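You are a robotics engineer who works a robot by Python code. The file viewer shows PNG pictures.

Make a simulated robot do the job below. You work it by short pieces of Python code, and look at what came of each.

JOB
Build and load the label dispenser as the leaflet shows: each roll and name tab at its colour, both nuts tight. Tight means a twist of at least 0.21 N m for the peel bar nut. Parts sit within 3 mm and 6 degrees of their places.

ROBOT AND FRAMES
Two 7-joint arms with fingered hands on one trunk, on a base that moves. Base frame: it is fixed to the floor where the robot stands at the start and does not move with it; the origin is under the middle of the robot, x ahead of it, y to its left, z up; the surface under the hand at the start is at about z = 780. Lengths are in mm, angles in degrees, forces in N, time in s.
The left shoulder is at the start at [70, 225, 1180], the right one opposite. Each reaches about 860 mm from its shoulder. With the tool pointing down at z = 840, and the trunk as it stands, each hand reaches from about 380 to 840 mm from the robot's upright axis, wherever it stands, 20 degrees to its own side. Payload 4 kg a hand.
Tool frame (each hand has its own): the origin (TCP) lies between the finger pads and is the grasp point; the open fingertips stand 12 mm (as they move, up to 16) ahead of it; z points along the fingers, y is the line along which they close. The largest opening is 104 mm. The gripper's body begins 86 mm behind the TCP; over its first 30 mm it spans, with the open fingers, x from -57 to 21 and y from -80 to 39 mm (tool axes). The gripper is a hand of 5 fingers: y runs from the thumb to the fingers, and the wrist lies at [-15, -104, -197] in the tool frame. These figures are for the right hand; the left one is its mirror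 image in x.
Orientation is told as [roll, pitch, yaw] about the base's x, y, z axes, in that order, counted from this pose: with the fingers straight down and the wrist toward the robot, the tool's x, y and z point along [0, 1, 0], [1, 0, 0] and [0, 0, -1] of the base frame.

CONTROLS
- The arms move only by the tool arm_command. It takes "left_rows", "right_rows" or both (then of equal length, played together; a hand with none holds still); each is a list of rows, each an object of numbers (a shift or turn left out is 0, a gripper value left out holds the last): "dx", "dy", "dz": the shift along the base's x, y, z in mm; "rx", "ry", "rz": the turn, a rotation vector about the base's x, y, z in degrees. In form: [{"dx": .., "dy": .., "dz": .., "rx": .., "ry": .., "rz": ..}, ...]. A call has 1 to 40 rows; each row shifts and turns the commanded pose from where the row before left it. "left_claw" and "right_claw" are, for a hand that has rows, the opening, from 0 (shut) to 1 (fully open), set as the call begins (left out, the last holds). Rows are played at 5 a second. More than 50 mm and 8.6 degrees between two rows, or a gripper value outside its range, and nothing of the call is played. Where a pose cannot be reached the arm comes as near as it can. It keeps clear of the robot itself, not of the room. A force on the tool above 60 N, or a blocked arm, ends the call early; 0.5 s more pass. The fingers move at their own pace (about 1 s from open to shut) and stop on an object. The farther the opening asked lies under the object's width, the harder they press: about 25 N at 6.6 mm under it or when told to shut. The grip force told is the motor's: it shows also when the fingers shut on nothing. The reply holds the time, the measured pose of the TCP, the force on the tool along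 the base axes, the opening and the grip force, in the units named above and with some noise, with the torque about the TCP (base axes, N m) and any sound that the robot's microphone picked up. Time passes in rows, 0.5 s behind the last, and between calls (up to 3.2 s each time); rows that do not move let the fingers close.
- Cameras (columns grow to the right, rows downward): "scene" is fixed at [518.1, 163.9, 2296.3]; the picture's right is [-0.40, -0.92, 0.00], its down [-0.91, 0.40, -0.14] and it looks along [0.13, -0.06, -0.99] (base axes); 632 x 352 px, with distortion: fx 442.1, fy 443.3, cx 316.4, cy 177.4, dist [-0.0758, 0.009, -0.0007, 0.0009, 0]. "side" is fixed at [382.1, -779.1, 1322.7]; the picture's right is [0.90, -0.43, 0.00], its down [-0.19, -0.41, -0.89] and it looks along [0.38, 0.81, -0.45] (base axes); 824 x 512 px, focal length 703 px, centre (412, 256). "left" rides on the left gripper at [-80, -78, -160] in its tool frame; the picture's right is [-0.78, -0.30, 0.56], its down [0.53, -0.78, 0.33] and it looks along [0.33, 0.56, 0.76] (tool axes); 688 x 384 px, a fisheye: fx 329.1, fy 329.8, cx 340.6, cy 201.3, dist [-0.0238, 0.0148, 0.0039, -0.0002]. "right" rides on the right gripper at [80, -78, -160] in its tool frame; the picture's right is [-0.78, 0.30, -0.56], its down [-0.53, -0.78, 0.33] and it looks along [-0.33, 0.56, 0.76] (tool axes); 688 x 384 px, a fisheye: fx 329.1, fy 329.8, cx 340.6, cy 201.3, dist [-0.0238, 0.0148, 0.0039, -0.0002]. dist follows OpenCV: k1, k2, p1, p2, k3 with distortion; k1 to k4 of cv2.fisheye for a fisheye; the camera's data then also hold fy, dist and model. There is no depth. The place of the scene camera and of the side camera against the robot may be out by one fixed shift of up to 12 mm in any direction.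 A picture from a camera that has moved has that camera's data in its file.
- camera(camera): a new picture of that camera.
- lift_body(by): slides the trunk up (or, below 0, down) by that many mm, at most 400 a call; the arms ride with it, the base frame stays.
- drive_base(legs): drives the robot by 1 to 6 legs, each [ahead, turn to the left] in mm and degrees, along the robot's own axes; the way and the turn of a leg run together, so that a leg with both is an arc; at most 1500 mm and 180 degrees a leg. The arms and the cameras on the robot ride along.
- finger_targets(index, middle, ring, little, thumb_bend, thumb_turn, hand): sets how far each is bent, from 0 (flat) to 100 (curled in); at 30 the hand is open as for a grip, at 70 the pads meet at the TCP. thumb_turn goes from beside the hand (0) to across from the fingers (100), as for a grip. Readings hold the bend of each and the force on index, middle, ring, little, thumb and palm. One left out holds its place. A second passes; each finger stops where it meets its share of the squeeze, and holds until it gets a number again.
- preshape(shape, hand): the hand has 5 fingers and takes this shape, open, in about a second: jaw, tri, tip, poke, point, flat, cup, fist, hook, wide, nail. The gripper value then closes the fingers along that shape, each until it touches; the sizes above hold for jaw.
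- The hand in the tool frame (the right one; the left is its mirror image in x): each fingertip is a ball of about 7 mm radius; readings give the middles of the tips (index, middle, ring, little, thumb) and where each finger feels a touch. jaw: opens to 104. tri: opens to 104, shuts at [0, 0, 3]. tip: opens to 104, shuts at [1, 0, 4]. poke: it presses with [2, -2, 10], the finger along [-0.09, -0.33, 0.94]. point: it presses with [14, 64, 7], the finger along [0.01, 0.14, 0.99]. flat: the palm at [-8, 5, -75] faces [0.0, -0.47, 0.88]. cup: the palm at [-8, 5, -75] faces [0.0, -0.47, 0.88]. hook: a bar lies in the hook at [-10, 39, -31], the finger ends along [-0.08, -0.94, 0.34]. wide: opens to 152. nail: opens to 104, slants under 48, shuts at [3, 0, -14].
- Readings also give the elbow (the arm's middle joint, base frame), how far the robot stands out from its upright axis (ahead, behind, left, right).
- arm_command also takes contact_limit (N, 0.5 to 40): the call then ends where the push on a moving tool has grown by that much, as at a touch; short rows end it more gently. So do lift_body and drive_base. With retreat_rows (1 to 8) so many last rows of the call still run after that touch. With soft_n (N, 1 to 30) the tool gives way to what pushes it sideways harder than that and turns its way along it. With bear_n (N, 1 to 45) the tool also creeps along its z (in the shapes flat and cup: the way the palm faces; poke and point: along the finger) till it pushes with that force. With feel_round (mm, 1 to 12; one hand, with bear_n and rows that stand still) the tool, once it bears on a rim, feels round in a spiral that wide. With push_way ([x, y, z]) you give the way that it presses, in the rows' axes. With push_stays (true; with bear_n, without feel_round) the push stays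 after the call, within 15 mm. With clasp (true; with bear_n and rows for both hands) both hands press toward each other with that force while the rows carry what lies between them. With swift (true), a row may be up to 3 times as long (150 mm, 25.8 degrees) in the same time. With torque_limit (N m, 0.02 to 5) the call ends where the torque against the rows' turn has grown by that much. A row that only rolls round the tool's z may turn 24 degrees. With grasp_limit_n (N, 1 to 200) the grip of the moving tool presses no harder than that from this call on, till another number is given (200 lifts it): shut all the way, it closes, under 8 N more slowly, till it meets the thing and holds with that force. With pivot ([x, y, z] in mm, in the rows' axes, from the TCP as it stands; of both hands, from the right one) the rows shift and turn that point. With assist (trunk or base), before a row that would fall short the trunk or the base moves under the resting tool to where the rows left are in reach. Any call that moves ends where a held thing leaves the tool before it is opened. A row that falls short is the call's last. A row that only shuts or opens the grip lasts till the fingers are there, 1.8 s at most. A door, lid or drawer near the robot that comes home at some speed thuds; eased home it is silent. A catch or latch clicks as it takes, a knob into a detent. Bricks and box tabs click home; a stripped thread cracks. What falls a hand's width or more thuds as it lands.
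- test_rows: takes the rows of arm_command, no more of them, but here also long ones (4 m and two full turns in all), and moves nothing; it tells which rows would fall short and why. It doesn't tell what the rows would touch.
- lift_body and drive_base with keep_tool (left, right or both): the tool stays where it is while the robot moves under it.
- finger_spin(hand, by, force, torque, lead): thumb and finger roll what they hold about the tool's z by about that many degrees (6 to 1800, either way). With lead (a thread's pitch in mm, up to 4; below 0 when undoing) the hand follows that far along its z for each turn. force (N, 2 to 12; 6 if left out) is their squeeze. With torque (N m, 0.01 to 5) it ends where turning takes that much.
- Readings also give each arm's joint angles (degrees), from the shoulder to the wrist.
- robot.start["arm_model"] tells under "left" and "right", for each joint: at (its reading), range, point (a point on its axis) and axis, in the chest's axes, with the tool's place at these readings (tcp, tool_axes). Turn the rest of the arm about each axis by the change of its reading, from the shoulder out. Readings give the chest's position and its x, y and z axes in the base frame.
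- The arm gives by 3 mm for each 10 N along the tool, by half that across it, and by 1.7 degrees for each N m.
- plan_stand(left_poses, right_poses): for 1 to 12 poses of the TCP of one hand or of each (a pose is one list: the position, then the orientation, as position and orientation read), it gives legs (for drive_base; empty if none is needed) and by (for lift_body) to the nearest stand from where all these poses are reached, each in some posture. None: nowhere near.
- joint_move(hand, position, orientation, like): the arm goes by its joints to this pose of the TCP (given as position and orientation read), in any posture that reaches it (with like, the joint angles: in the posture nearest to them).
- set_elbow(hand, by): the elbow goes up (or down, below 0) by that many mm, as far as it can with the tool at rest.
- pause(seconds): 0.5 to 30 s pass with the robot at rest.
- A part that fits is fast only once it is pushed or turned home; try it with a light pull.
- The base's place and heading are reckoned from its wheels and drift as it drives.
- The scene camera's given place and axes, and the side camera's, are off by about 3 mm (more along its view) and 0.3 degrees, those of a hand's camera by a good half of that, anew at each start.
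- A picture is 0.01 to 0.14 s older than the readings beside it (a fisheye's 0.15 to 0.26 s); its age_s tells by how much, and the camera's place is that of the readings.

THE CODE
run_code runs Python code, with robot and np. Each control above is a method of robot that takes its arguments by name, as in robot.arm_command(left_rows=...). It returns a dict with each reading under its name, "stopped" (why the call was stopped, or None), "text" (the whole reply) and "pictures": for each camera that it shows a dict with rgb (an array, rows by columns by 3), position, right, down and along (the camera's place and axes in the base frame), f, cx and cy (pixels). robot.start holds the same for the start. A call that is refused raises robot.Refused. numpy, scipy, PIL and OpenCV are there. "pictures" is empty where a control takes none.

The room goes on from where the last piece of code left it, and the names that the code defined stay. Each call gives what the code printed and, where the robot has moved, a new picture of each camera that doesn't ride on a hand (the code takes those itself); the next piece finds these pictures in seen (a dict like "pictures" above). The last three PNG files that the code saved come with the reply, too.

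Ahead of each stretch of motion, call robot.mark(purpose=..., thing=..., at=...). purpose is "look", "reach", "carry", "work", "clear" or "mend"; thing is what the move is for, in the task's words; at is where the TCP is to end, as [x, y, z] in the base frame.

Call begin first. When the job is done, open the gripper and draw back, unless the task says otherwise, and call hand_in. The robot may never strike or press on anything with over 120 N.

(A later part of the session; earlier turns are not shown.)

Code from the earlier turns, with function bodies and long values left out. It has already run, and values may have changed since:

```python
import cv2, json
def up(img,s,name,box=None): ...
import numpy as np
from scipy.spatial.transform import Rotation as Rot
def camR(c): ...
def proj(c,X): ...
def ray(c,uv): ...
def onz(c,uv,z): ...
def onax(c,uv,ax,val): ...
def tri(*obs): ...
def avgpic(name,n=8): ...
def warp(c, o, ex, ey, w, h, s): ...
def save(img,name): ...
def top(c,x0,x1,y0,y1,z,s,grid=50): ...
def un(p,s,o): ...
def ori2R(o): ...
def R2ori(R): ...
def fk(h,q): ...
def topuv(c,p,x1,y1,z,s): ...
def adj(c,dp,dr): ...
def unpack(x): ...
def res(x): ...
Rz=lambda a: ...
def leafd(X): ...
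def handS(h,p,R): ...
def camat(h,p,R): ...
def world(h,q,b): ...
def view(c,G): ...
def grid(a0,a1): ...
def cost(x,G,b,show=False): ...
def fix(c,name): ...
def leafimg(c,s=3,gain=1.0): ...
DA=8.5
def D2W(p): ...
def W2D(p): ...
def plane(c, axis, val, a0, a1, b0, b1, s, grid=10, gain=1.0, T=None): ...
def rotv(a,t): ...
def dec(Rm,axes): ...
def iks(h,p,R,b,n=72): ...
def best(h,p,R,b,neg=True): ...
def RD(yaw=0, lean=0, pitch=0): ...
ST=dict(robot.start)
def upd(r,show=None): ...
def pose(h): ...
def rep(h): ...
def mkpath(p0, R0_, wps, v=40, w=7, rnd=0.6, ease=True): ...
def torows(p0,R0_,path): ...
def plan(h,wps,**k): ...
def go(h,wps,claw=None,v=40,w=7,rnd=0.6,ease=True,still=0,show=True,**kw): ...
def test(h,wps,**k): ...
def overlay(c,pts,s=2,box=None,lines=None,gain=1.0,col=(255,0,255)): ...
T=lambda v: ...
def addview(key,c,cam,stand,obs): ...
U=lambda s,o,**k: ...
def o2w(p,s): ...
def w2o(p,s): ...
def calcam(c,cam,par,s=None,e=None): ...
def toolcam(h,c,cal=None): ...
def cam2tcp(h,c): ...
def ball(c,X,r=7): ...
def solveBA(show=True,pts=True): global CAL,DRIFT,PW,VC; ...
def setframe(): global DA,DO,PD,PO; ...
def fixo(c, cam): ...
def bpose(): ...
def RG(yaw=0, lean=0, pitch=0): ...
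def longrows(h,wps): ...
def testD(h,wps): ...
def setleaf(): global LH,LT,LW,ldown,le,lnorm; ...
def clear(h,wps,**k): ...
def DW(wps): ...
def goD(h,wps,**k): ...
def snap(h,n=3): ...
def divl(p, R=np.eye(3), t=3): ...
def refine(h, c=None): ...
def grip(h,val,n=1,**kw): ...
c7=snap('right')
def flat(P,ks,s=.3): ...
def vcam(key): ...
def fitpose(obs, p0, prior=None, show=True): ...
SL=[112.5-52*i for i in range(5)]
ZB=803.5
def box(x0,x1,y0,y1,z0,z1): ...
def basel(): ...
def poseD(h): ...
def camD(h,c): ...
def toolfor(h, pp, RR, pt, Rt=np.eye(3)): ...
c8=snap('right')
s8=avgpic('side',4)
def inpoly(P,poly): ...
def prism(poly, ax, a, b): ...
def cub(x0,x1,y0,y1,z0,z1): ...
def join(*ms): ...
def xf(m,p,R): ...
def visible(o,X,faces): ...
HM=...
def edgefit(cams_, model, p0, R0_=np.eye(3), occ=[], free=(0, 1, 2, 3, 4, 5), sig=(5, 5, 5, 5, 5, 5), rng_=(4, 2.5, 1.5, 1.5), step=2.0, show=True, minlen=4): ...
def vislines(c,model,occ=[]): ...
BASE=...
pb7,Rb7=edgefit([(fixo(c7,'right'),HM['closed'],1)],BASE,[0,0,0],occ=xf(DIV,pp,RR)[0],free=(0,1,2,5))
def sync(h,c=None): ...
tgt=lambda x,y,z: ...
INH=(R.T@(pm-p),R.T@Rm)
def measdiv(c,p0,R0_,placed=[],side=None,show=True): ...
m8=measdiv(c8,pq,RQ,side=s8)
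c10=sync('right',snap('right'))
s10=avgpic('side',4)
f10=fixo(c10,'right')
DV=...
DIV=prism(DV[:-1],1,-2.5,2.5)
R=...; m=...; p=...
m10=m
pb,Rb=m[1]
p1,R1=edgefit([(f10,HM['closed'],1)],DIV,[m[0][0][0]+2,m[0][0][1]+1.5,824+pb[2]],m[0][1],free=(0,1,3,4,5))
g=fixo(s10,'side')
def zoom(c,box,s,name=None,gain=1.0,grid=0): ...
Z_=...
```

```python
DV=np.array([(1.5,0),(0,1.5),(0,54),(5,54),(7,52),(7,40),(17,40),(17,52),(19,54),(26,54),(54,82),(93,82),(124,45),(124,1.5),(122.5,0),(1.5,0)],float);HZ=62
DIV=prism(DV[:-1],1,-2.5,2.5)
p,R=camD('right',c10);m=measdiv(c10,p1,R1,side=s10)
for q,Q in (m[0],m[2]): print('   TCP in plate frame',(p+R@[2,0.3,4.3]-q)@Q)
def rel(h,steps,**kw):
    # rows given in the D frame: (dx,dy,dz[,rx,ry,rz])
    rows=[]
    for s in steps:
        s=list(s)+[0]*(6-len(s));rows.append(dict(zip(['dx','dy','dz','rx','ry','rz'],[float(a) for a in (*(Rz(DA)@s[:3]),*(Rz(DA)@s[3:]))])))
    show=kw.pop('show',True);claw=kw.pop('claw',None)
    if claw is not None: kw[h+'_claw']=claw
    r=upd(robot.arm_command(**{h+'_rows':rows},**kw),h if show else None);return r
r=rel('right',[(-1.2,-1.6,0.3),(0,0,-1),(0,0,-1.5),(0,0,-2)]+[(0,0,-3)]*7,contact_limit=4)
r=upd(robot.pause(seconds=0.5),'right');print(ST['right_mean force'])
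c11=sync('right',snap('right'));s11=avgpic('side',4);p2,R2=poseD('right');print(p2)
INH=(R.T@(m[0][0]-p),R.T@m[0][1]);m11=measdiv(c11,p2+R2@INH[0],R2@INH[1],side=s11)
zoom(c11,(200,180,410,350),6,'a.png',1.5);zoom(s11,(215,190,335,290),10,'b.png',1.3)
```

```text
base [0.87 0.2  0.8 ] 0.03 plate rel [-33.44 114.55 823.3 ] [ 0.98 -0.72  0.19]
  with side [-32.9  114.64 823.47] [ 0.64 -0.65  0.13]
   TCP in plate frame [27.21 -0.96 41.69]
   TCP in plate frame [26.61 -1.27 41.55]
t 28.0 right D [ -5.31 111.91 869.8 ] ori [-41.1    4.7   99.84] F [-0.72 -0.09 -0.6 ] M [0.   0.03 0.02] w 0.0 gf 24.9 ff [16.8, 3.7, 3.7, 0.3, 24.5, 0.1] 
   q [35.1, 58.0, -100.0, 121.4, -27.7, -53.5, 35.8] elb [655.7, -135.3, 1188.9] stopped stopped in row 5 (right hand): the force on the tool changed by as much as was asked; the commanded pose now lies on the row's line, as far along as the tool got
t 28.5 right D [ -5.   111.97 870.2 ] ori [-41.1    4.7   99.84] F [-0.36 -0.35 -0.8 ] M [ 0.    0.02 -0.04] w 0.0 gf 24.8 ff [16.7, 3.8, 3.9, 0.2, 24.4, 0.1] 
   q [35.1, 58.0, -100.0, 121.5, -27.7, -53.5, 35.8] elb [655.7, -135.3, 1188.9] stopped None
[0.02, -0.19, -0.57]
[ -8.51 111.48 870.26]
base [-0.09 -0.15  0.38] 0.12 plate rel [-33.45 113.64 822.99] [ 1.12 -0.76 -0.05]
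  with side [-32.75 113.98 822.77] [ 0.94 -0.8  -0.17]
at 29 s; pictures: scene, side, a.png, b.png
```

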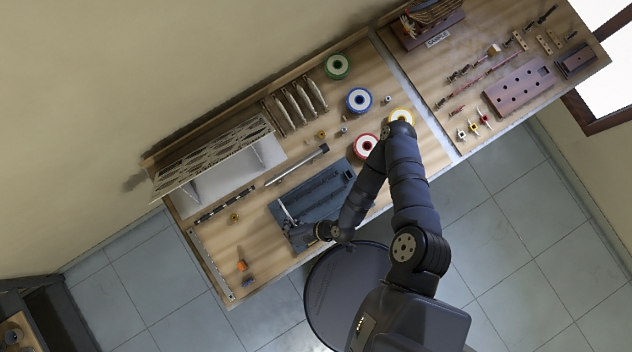

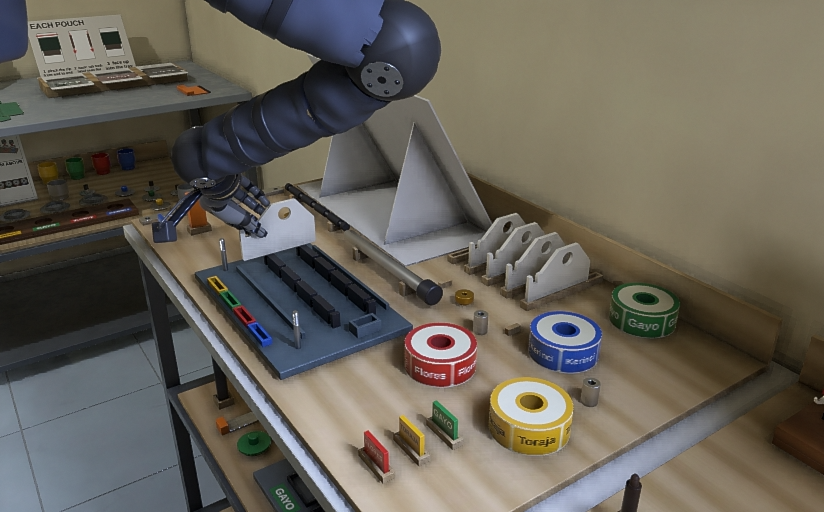

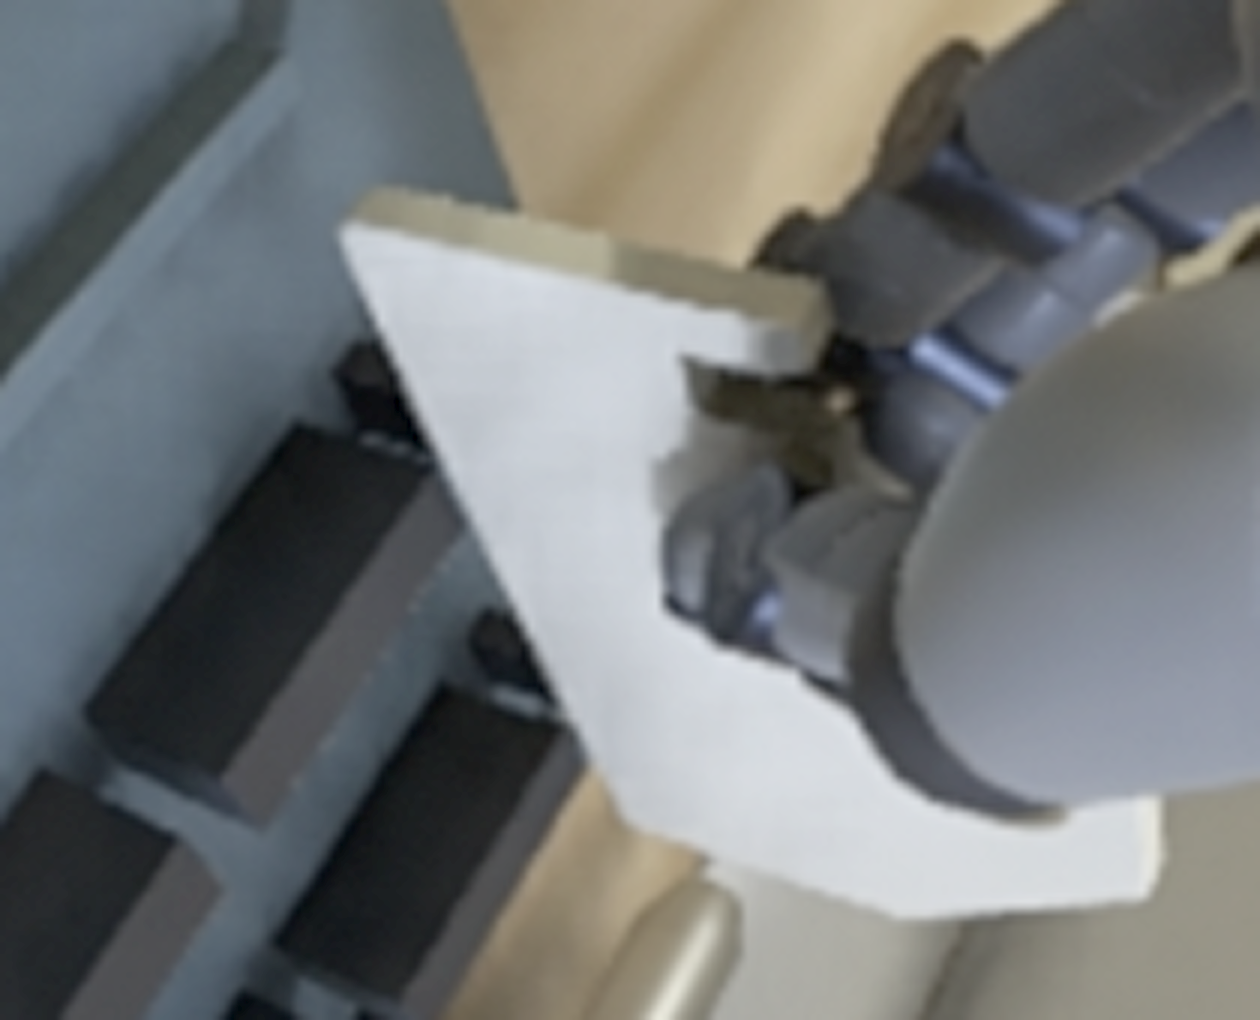

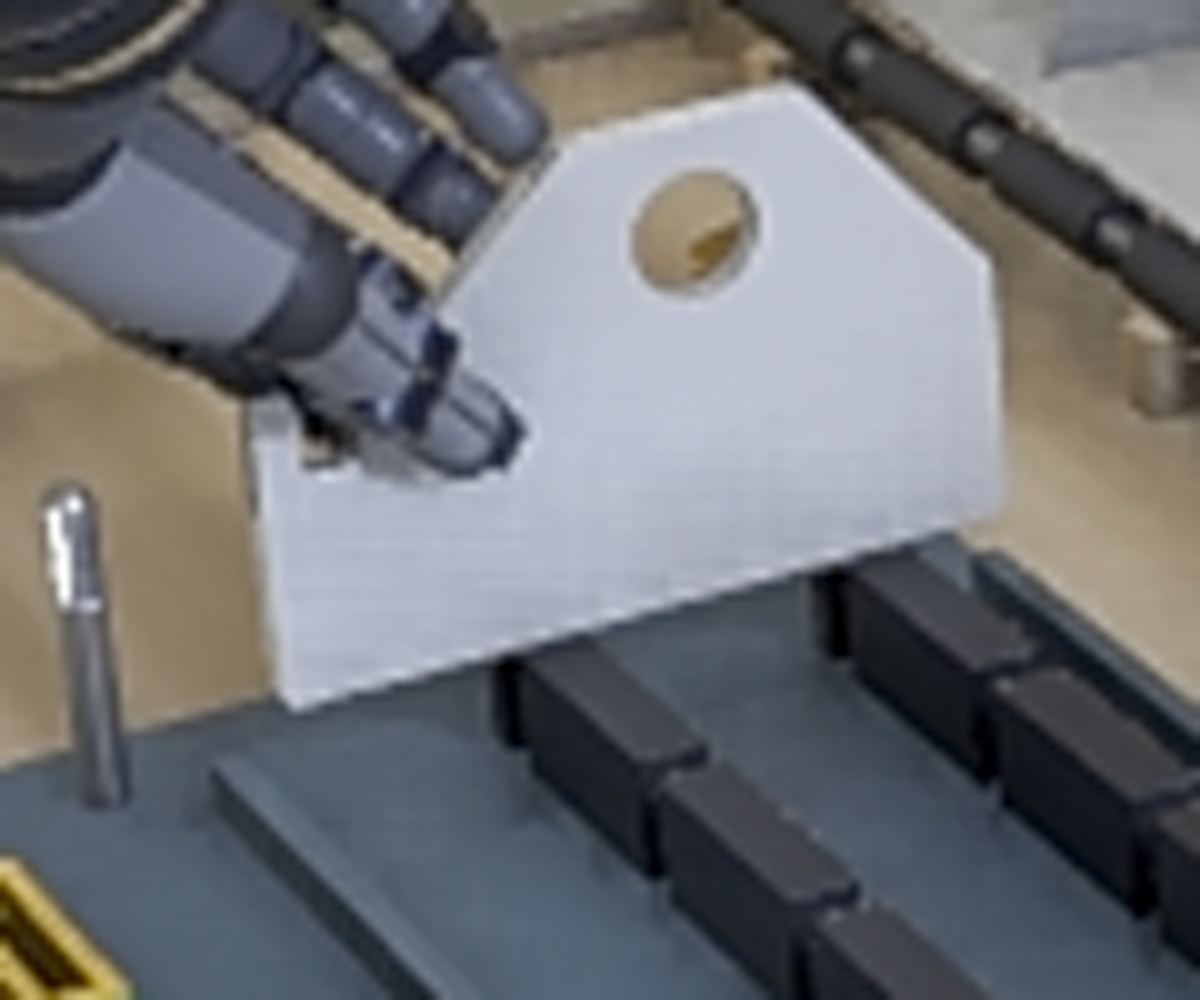

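```python
r=rel('right',[(-1.6,-1.3,0.3),(0,0,-1),(0,0,-1.5),(0,0,-2)]+[(0,0,-3)]*7,contact_limit=5)
r=upd(robot.pause(seconds=0.5),'right');print(ST['right_mean force'])
c11=sync('right',snap('right'));s11=avgpic('side',4);p2,R2=poseD('right');print(p2)
m11=measdiv(c11,p2+R2@INH[0],R2@INH[1],side=s11)
zoom(c11,(200,180,410,350),6,'a.png',1.5);zoom(s11,(215,190,335,290),10,'b.png',1.3)
```

```text
t 30.0 right D [ -7.8  109.57 870.6 ] ori [-41.1    4.7   99.84] F [0. 0. 2.] M [-0.   -0.01 -0.01] w 0.0 gf 24.4 ff [17.1, 4.0, 4.1, 0.2, 24.8, 0.0] 
   q [34.6, 58.1, -99.8, 121.7, -28.1, -53.7, 35.8] elb [655.9, -136.7, 1189.6] stopped stopped in row 5 (right hand): the force on the tool changed by as much as was asked; the commanded pose now lies on the row's line, as far along as the tool got
t 30.5 right D [ -7.82 109.47 870.8 ] ori [-41.1    4.7   99.84] F [-0.02 -0.1   2.1 ] M [ 0.03 -0.03 -0.01] w 0.0 gf 24.9 ff [16.6, 3.4, 5.1, 0.2, 25.2, 0.1] 
   q [34.6, 58.1, -99.8, 121.7, -28.2, -53.8, 35.8] elb [655.9, -136.7, 1189.6] stopped None
[-0.11, 0.57, 2.73]
[ -8.56 110.98 870.28]
base [1.39 0.04 0.42] 0.08 plate rel [-35.56 109.78 823.19] [ 1.42 -0.82  3.63]
  with side [-34.57 110.22 822.94] [ 1.16 -0.87  3.5 ]
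at 30 s; pictures: scene, side, a.png, b.png
```

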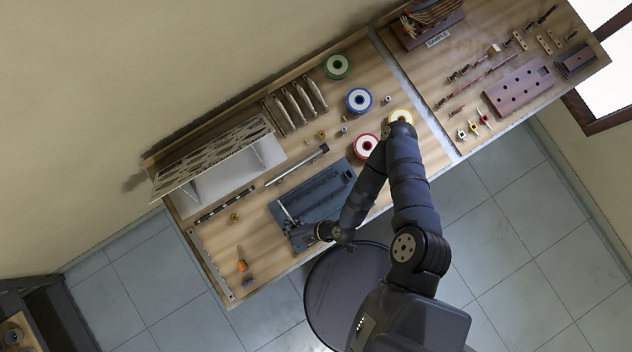

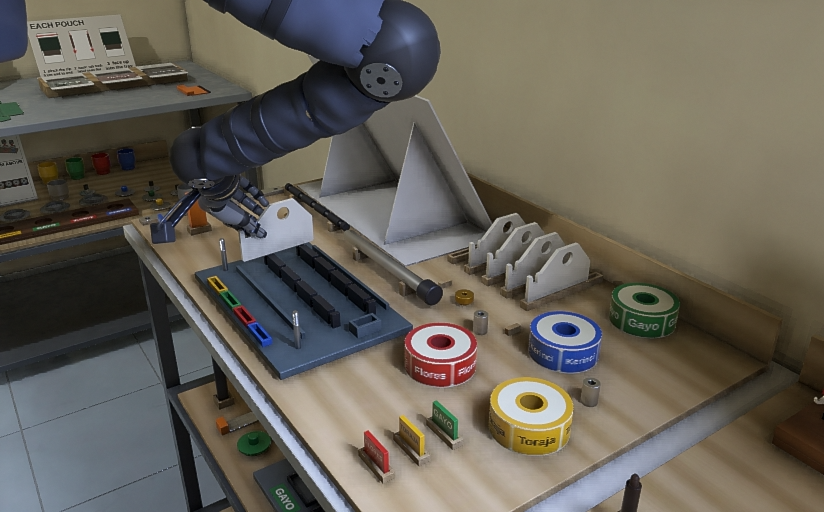

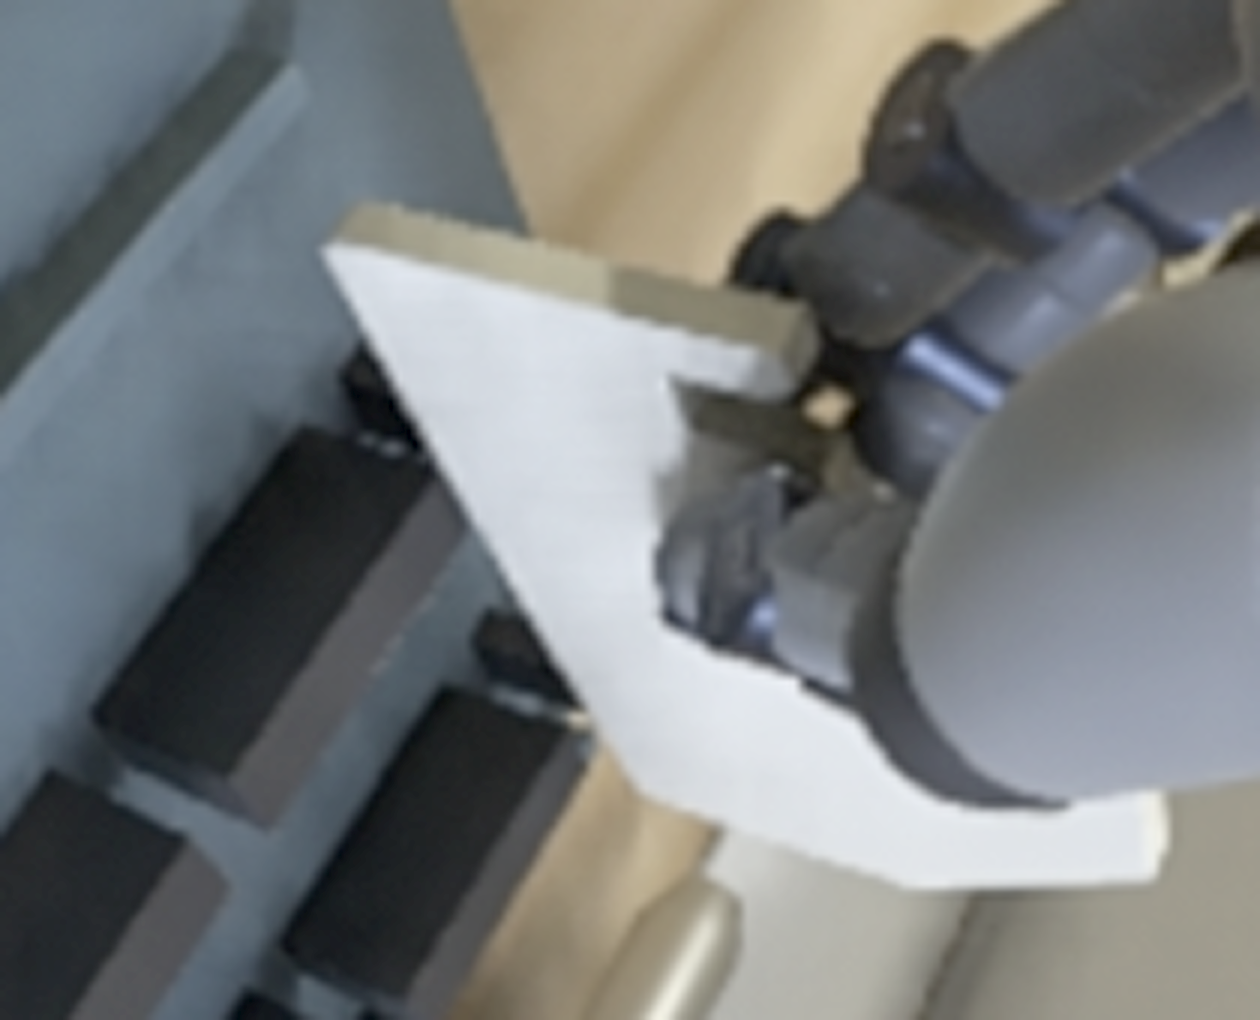

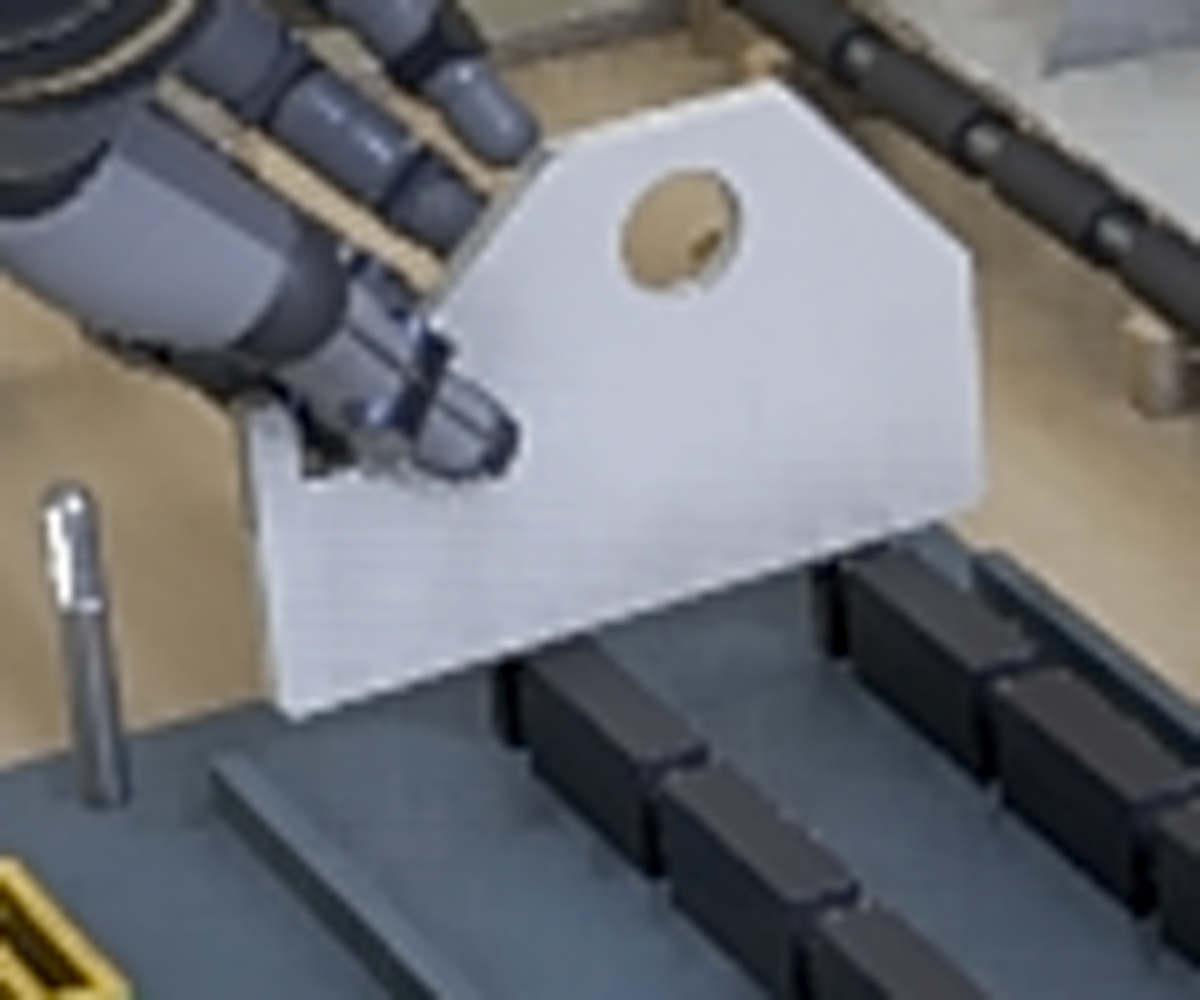

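```python
DIV=prism(DV[:-1],1,-3,3)
m10=measdiv(c10,*m[0],side=s10)
m11=measdiv(c11,*m11[0],side=s11)
def combs(m,k=0):
    (p1,R1),(pb,Rb)=m[k],m[1]
    return np.array([(p1+R1@[x+35.4,0,0]-pb)@Rb for x in (10.3,66.5)])
print(combs(m11),combs(m11,2))
f11=fixo(c11,'right');save(overlay(f11,None,7,(230,200,410,345),vislines(f11,join(xf(DIV,*m11[0]),xf(BASE,*m11[1]))),1.5),'b.png')
(p1,R1),(pb,Rb)=m11[:2]
a=toolfor('right',p1,R1,Rb@[-35.4,SL[0],826]+pb,Rb);print(a[0]-poseD('right')[0])
p,R=poseD('right');INH=(R.T@(p1-p),R.T@R1)
r=goD('right',[(p+[0,0,2],None,3),(*a,3)],w=2,ease=False,still=2)
c12=sync('right',snap('right'));s12=avgpic('side',4);p2,R2=poseD('right');print(p2)
m12=measdiv(c12,p2+R2@INH[0],R2@INH[1],side=s12);print(combs(m12),combs(m12,2))
```

```text
base [0.87 0.2  0.8 ] 0.03 plate rel [-32.11 115.66 822.54] [ 0.92 -0.9   0.07]
  with side [-32.82 114.99 823.65] [ 0.53 -0.54  0.2 ]
base [1.39 0.04 0.42] 0.08 plate rel [-34.25 110.82 822.62] [ 1.27 -0.93  3.55]
  with side [-34.5  110.58 823.05] [ 1.15 -0.8   3.59]
[[ 11.36 113.64 823.39]
 [ 67.44 117.11 824.34]] [[ 11.1  113.44 823.71]
 [ 67.19 116.95 824.53]]
[-0.4   1.18  2.98]
t 31.5 right D [ -7.46 110.43 873.  ] ori [-40.     5.8   96.34] F [0.62 0.11 0.3 ] M [ 0.    0.02 -0.02] w 0.0 gf 25.1 ff [16.7, 3.2, 4.9, 0.0, 25.0, 0.0] 
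   q [34.8, 56.6, -99.0, 122.5, -24.0, -58.0, 34.9] elb [657.3, -130.2, 1187.2] stopped None
[-11.32 111.48 871.47]
base [ 0.17  0.66 -0.63] 0.11 plate rel [-35.83 113.27 824.91] [ 0.71 -0.42 -1.57]
  with side [-36.29 112.92 825.53] [ 0.54 -0.24 -1.49]
[[  9.85 112.02 825.24]
 [ 66.03 110.48 825.64]] [[  9.39 111.73 825.71]
 [ 65.57 110.26 825.94]]
at 32 s; pictures: scene, side, b.png
```

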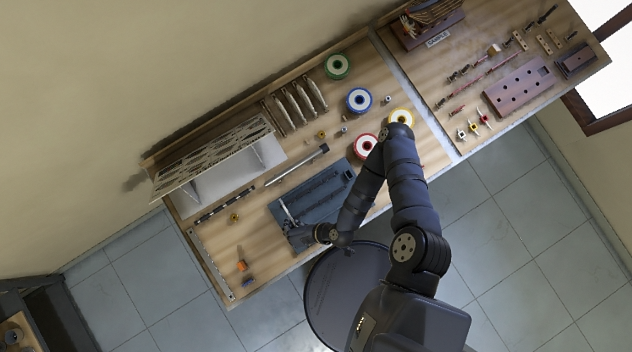

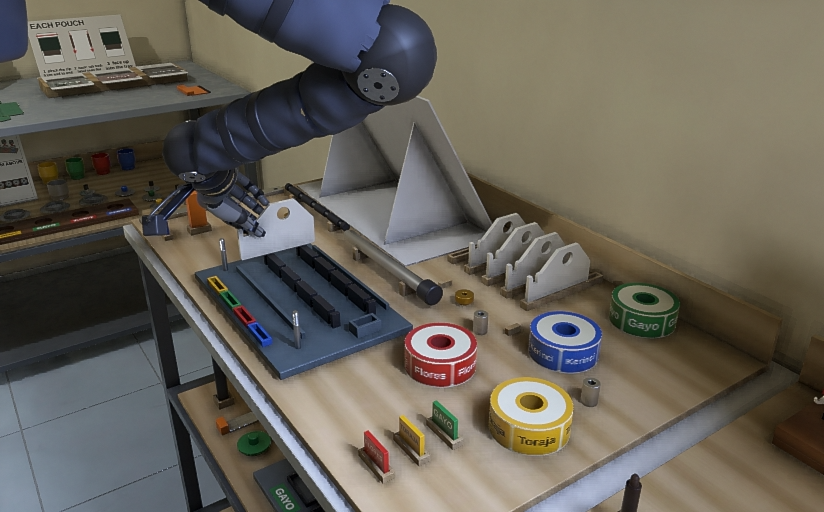

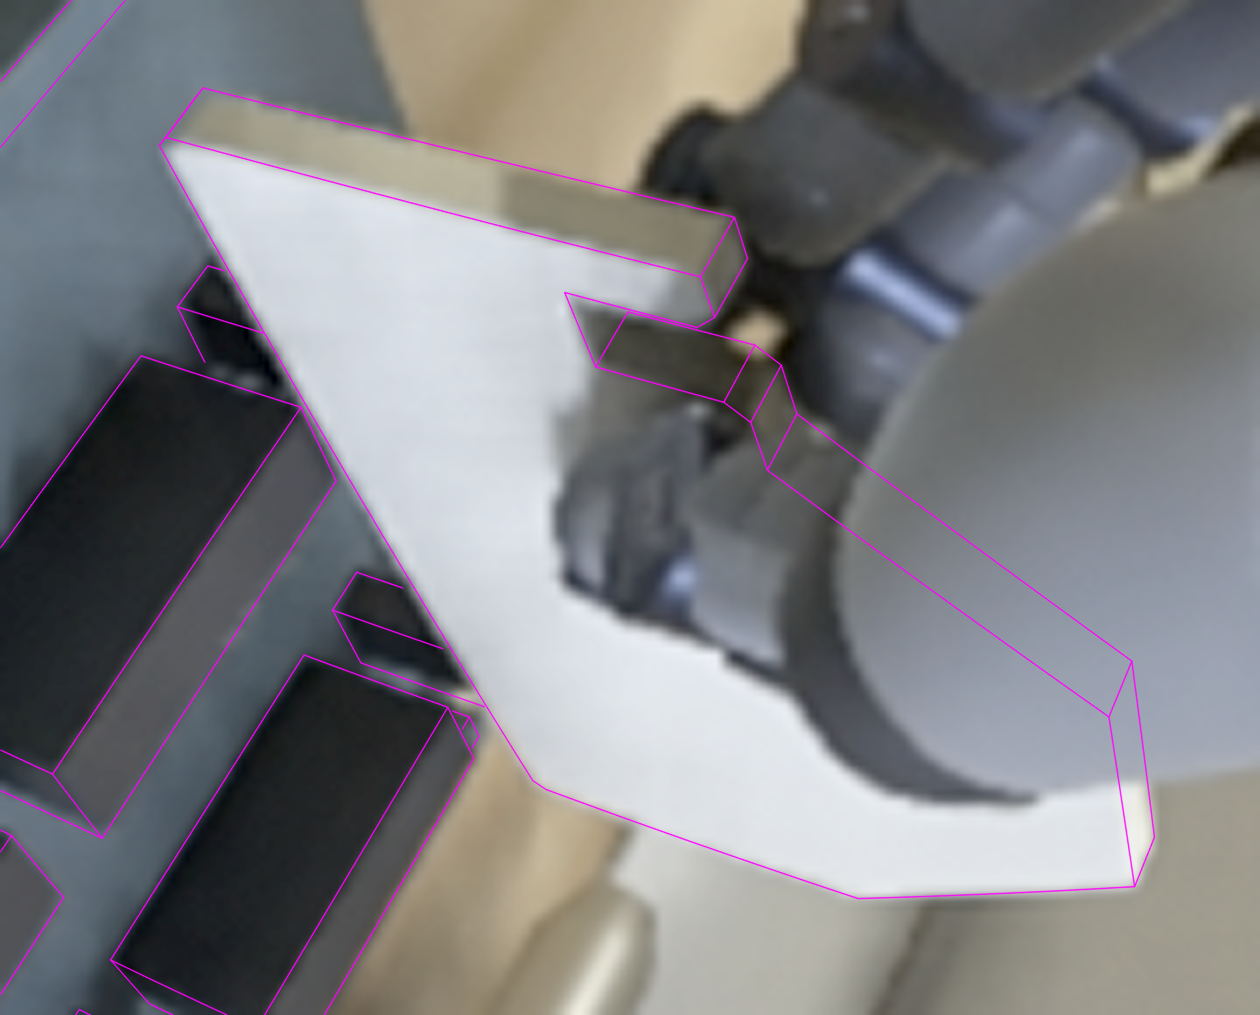

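```python
def meanpose(m):
    return (m[0][0]+m[2][0])/2,Rot.from_matrix([m[0][1],m[2][1]]).mean().as_matrix()
def insert(m,i,lim=4,depth=25,dy=0,dx=0):
    global INH
    p1,R1=meanpose(m);pb,Rb=m[1];z0=((p1-pb)@Rb)[2];p,R=poseD('right');INH=(R.T@(p1-p),R.T@R1)
    a=toolfor('right',p1,R1,Rb@[-35.4+dx,SL[i]+dy,max(z0,825.5)]+pb,Rb);print('corr',a[0]-p)
    rows=torows(*pose('right'),[(D2W(a[0]),a[1])])+[{'dz':-d} for d in [1,1.5,1.5,2]+[3]*int((max(z0,825.5)-ZB-3)/3+.99)]
    r=upd(robot.arm_command(right_rows=rows,contact_limit=lim),'right');return r
def check(placed=[]):
    global cc,ss_
    upd(robot.pause(seconds=0.5));print('meanF',np.array(ST['right_mean force'])@Rz(DA))
    cc=sync('right',snap('right'));ss_=avgpic('side',4);p2,R2=poseD('right');print(p2)
    m=measdiv(cc,p2+R2@INH[0],R2@INH[1],placed,side=ss_);print(combs(m).tolist());return m
r=insert(m12,0)
m=check()
zoom(cc,(200,180,410,350),6,'a.png',1.5);zoom(ss_,(215,190,335,290),10,'b.png',1.3)
```

```text
corr [0.97 0.58 0.16]
t 33.2 right D [ -6.93 111.26 871.1 ] ori [-39.5    6.5   97.84] F [ 0.43 -0.47  0.3 ] M [-0.   -0.02  0.01] w 0.0 gf 24.6 ff [17.1, 3.0, 5.0, 0.1, 25.1, 0.0] 
   q [35.5, 57.0, -99.1, 122.2, -22.7, -56.2, 33.6] elb [658.2, -130.5, 1186.7] stopped stopped in row 6 (right hand): the force on the tool changed by as much as was asked; the commanded pose now lies on the row's line, as far along as the tool got
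meanF [-0.24  0.41  0.96]
[ -8.53 111.18 871.11]
base [ 0.87 -0.3   1.15] -0.1 plate rel [-34.07 112.37 822.84] [ 0.07 -0.78 -0.02]
  with side [-34.47 112.12 823.19] [ 0.07 -0.73  0.05]
[[11.62322620197612, 112.35333584878454, 823.4663718714429], [67.81795214161266, 112.33480452056847, 824.2360686682487]]
at 34 s; pictures: scene, side, a.png, b.png
```

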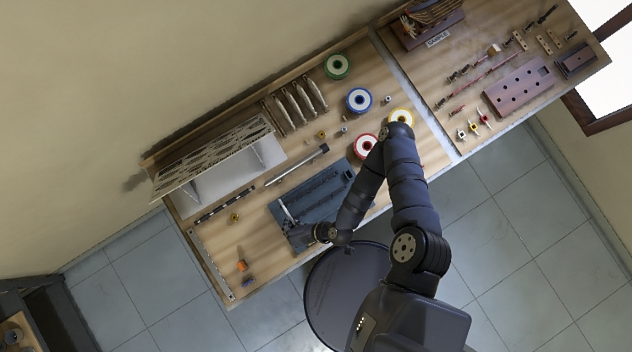

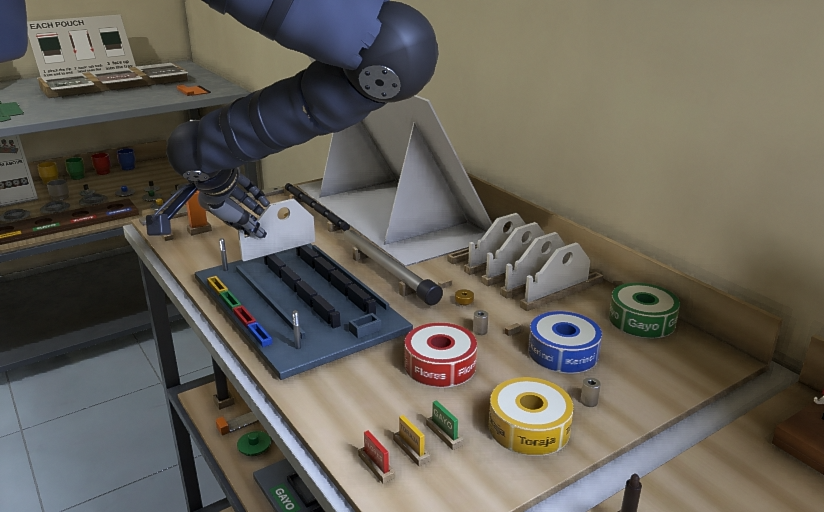

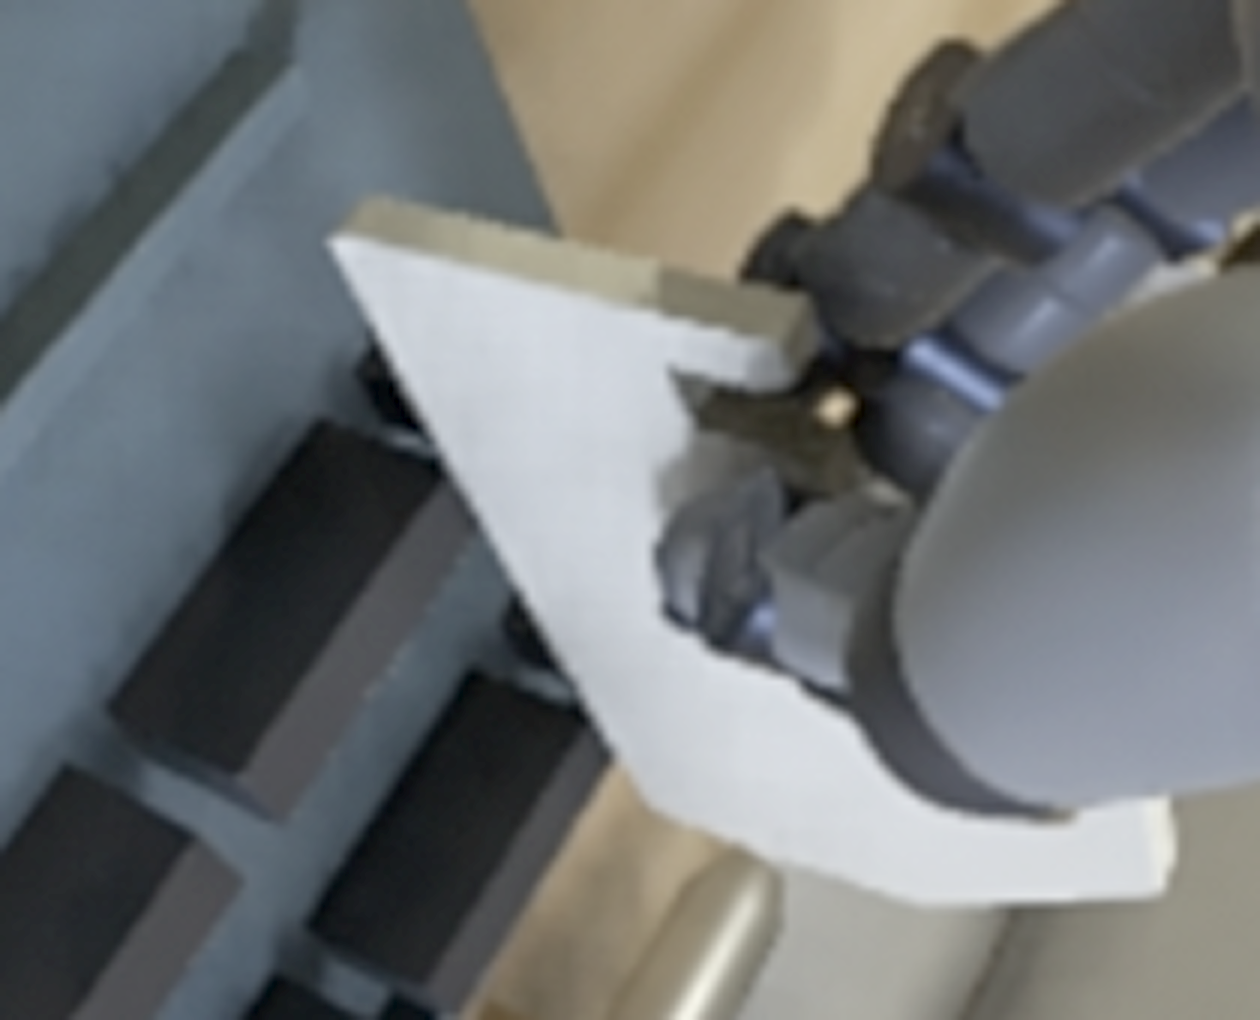

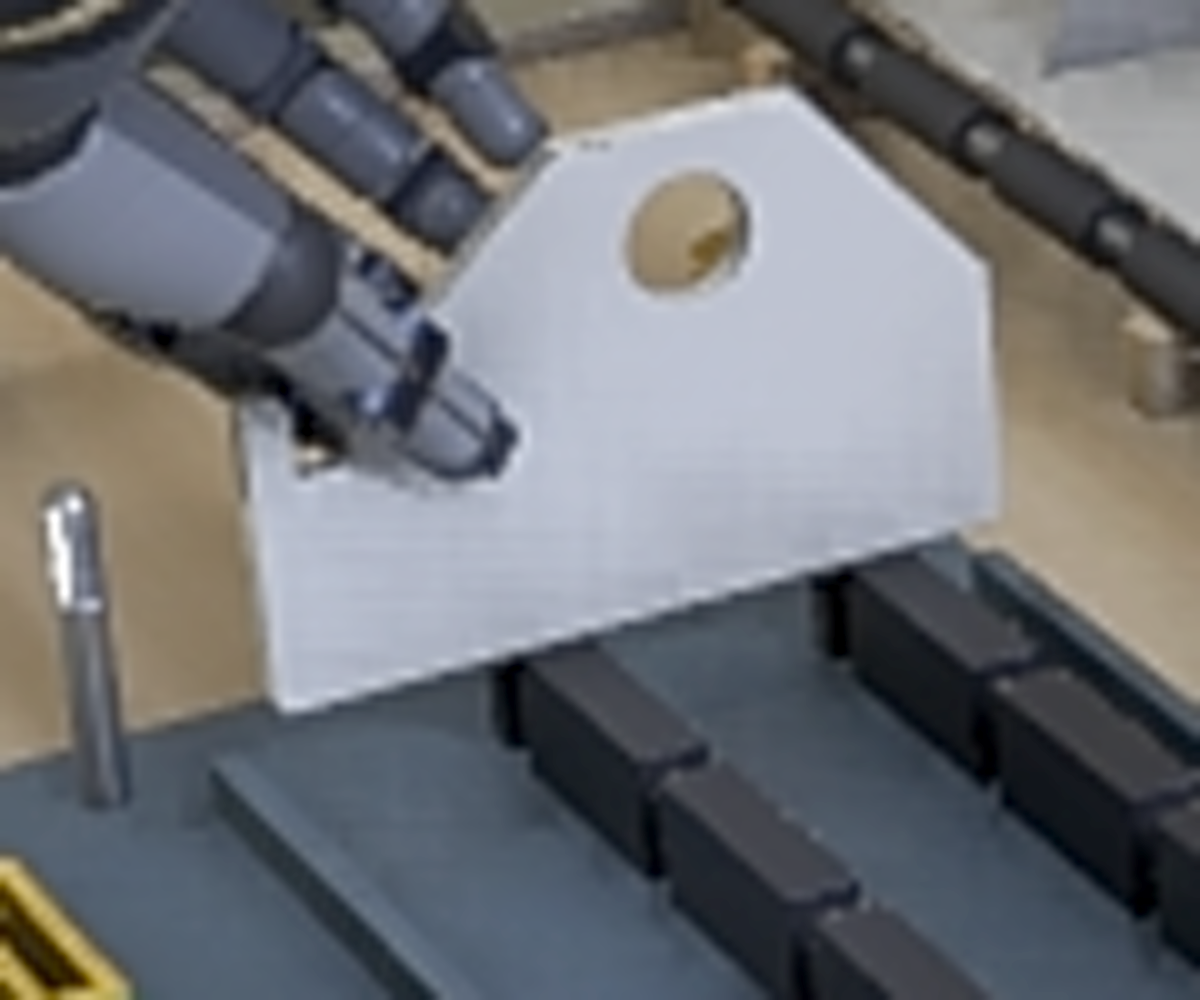

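```python
def insert(m,i,lim=4,dy=0,dx=0,pitch=1.0,z1=826):
    global INH
    p1,R1=meanpose(m);pb,Rb=m[1];z0=((p1-pb)@Rb)[2];p,R=poseD('right');INH=(R.T@(p1-p),R.T@R1)
    Rp=Rot.from_euler('y',pitch,degrees=True).as_matrix();zz=max(z0,z1+.8*pitch)
    a=toolfor('right',p1,R1,Rb@[-35.4+dx,SL[i]+dy,zz]+pb,Rb@Rp);print('corr',a[0]-p)
    n=int((zz-ZB-6)/3+.99);back=Rz(DA)@[0,-pitch/3,0]
    rows=torows(*pose('right'),[(D2W(a[0]),a[1])])+[{'dz':-d} for d in [.5,1,1,1.5,1.5,2]]+[{'dz':-3,'rx':float(back[0]),'ry':float(back[1])}]*3+[{'dz':-3}]*(n-3)
    r=upd(robot.arm_command(right_rows=rows,contact_limit=lim),'right');return r
r=insert(m,0,lim=5,dy=0.9,z1=825)
m=check()
zoom(cc,(200,180,410,350),6,'a.png',1.5);zoom(ss_,(215,190,335,290),10,'b.png',1.3)
```

```text
corr [0.3  1.2  2.01]
t 35.6 right D [ -7.63 113.29 872.3 ] ori [-38.1    6.4   97.94] F [-0.68  0.21  1.  ] M [ 0.   -0.06 -0.03] w 0.0 gf 24.7 ff [17.0, 2.8, 4.9, 0.2, 24.8, 0.0] 
   q [35.9, 57.3, -98.7, 122.3, -20.8, -55.0, 33.3] elb [659.7, -129.1, 1192.2] stopped stopped in row 7 (right hand): the force on the tool changed by as much as was asked; the commanded pose now lies on the row's line, as far along as the tool got
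meanF [0.16 0.09 1.14]
[ -9.22 114.5  869.25]
base [ 1.04  1.75 -0.79] 0.06 plate rel [-34.84 113.53 822.9 ] [ 0.11 -0.7  -0.23]
  with side [-35.1  113.35 823.15] [ 0.1  -0.71 -0.19]
[[10.851754050388154, 113.34330243789661, 823.465181219995], [67.04706630429416, 113.11802691053252, 824.1552041346665]]
at 36 s; pictures: scene, side, a.png, b.png
```

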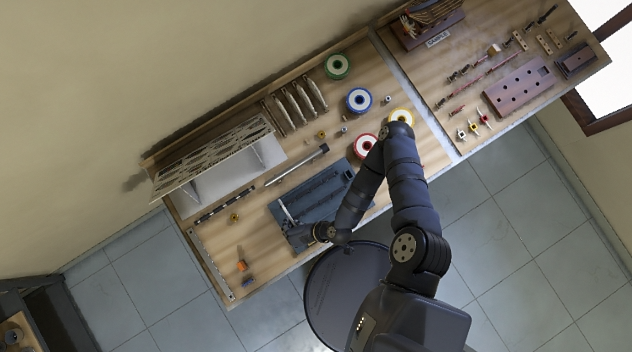

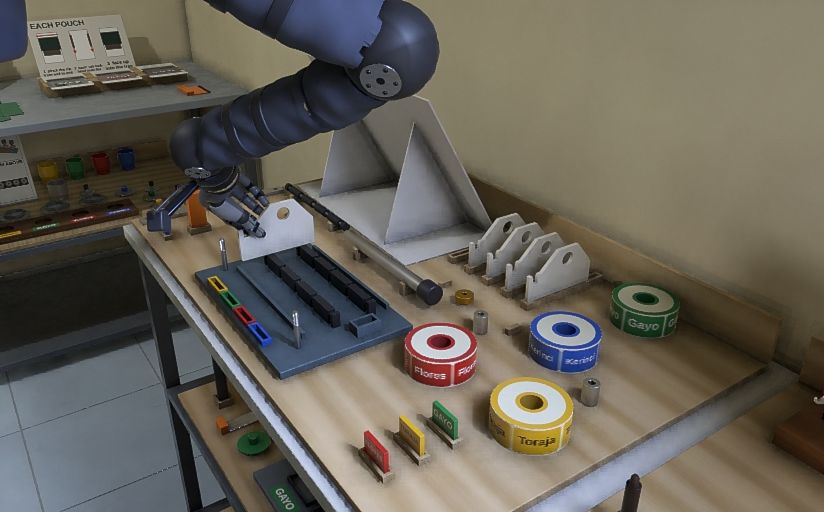

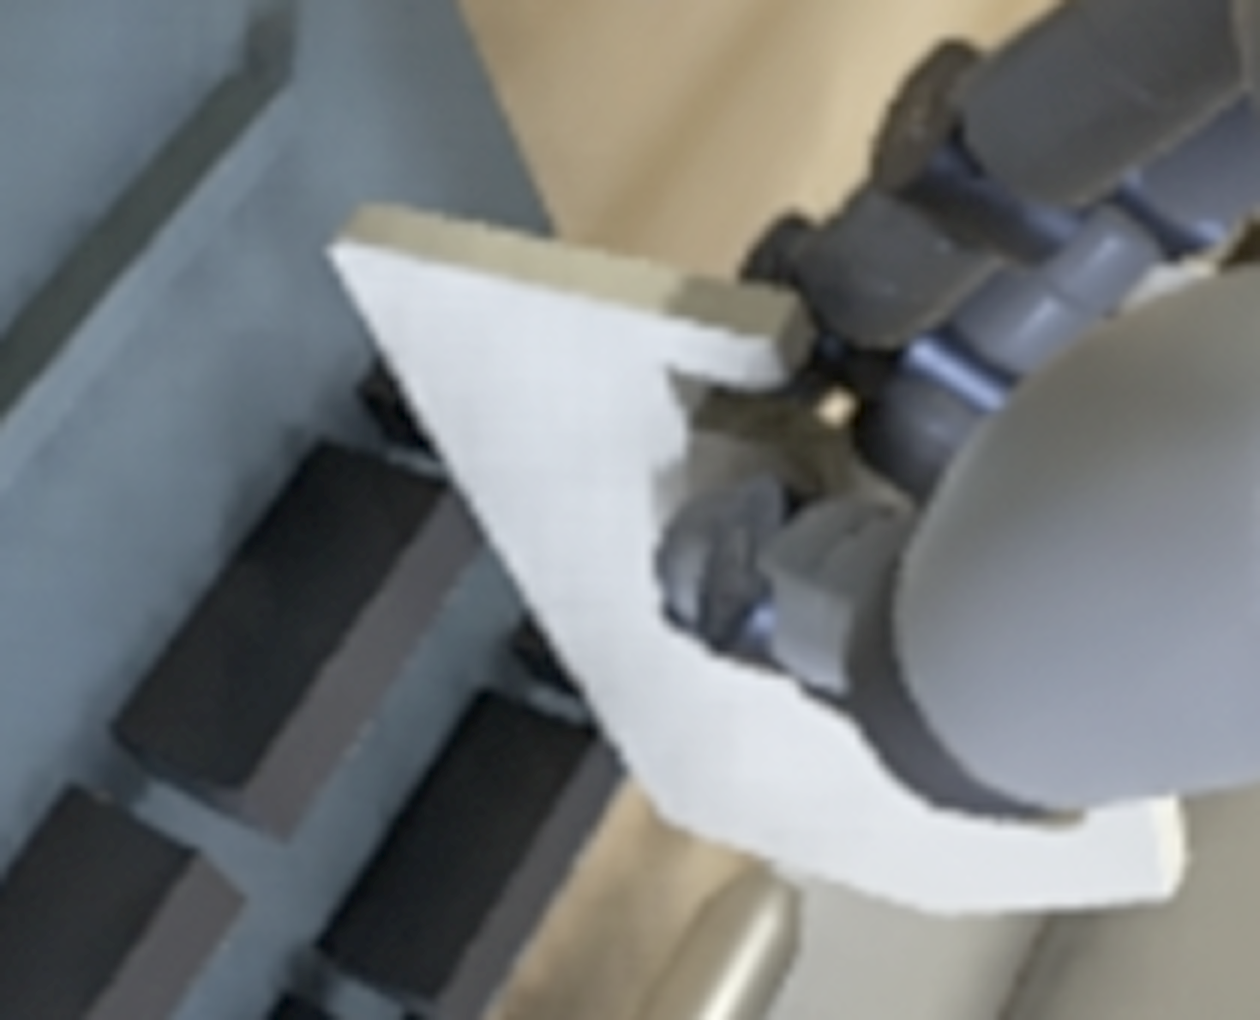

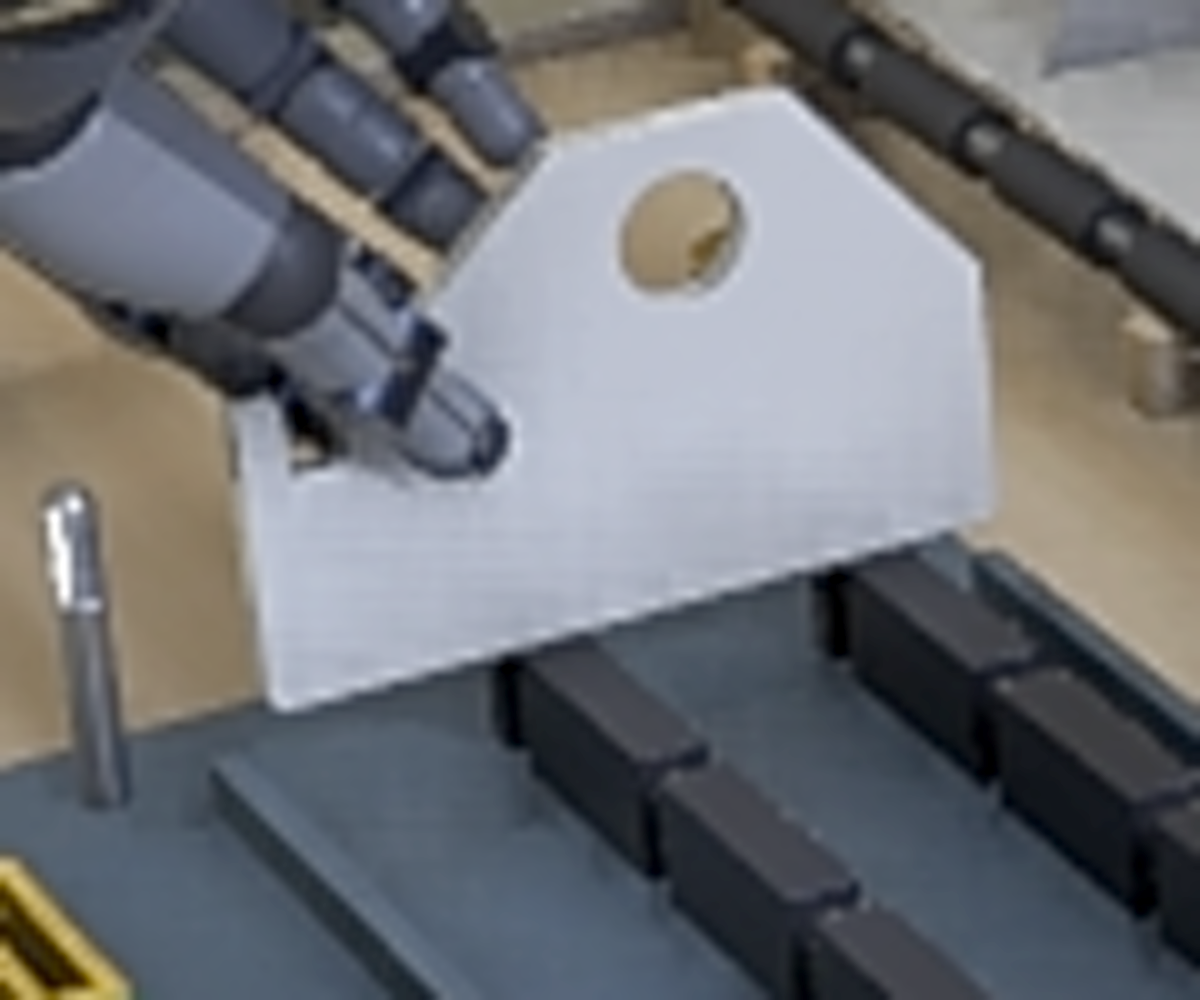

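```python
ims=[]
for c,(pb,Rb) in [(c7,(pb7,Rb7)),(c8,m8[1]),(cc,m[1])]:
    f=fixo(c,'right');T=lambda v,pb=pb,Rb=Rb:D2W(Rb@np.array(v,float)+pb)
    ims.append(np.hstack([plane(f,'x',4.3,800,832,100,126,18,2,2.0,T=T),plane(f,'x',4.3,800,832,48,74,18,2,2.0,T=T)]))
save(ims[0],'a.png');save(ims[1],'b.png');save(ims[2],'c.png')
```

```text
at 36 s; pictures: a.png, b.png, c.png
```

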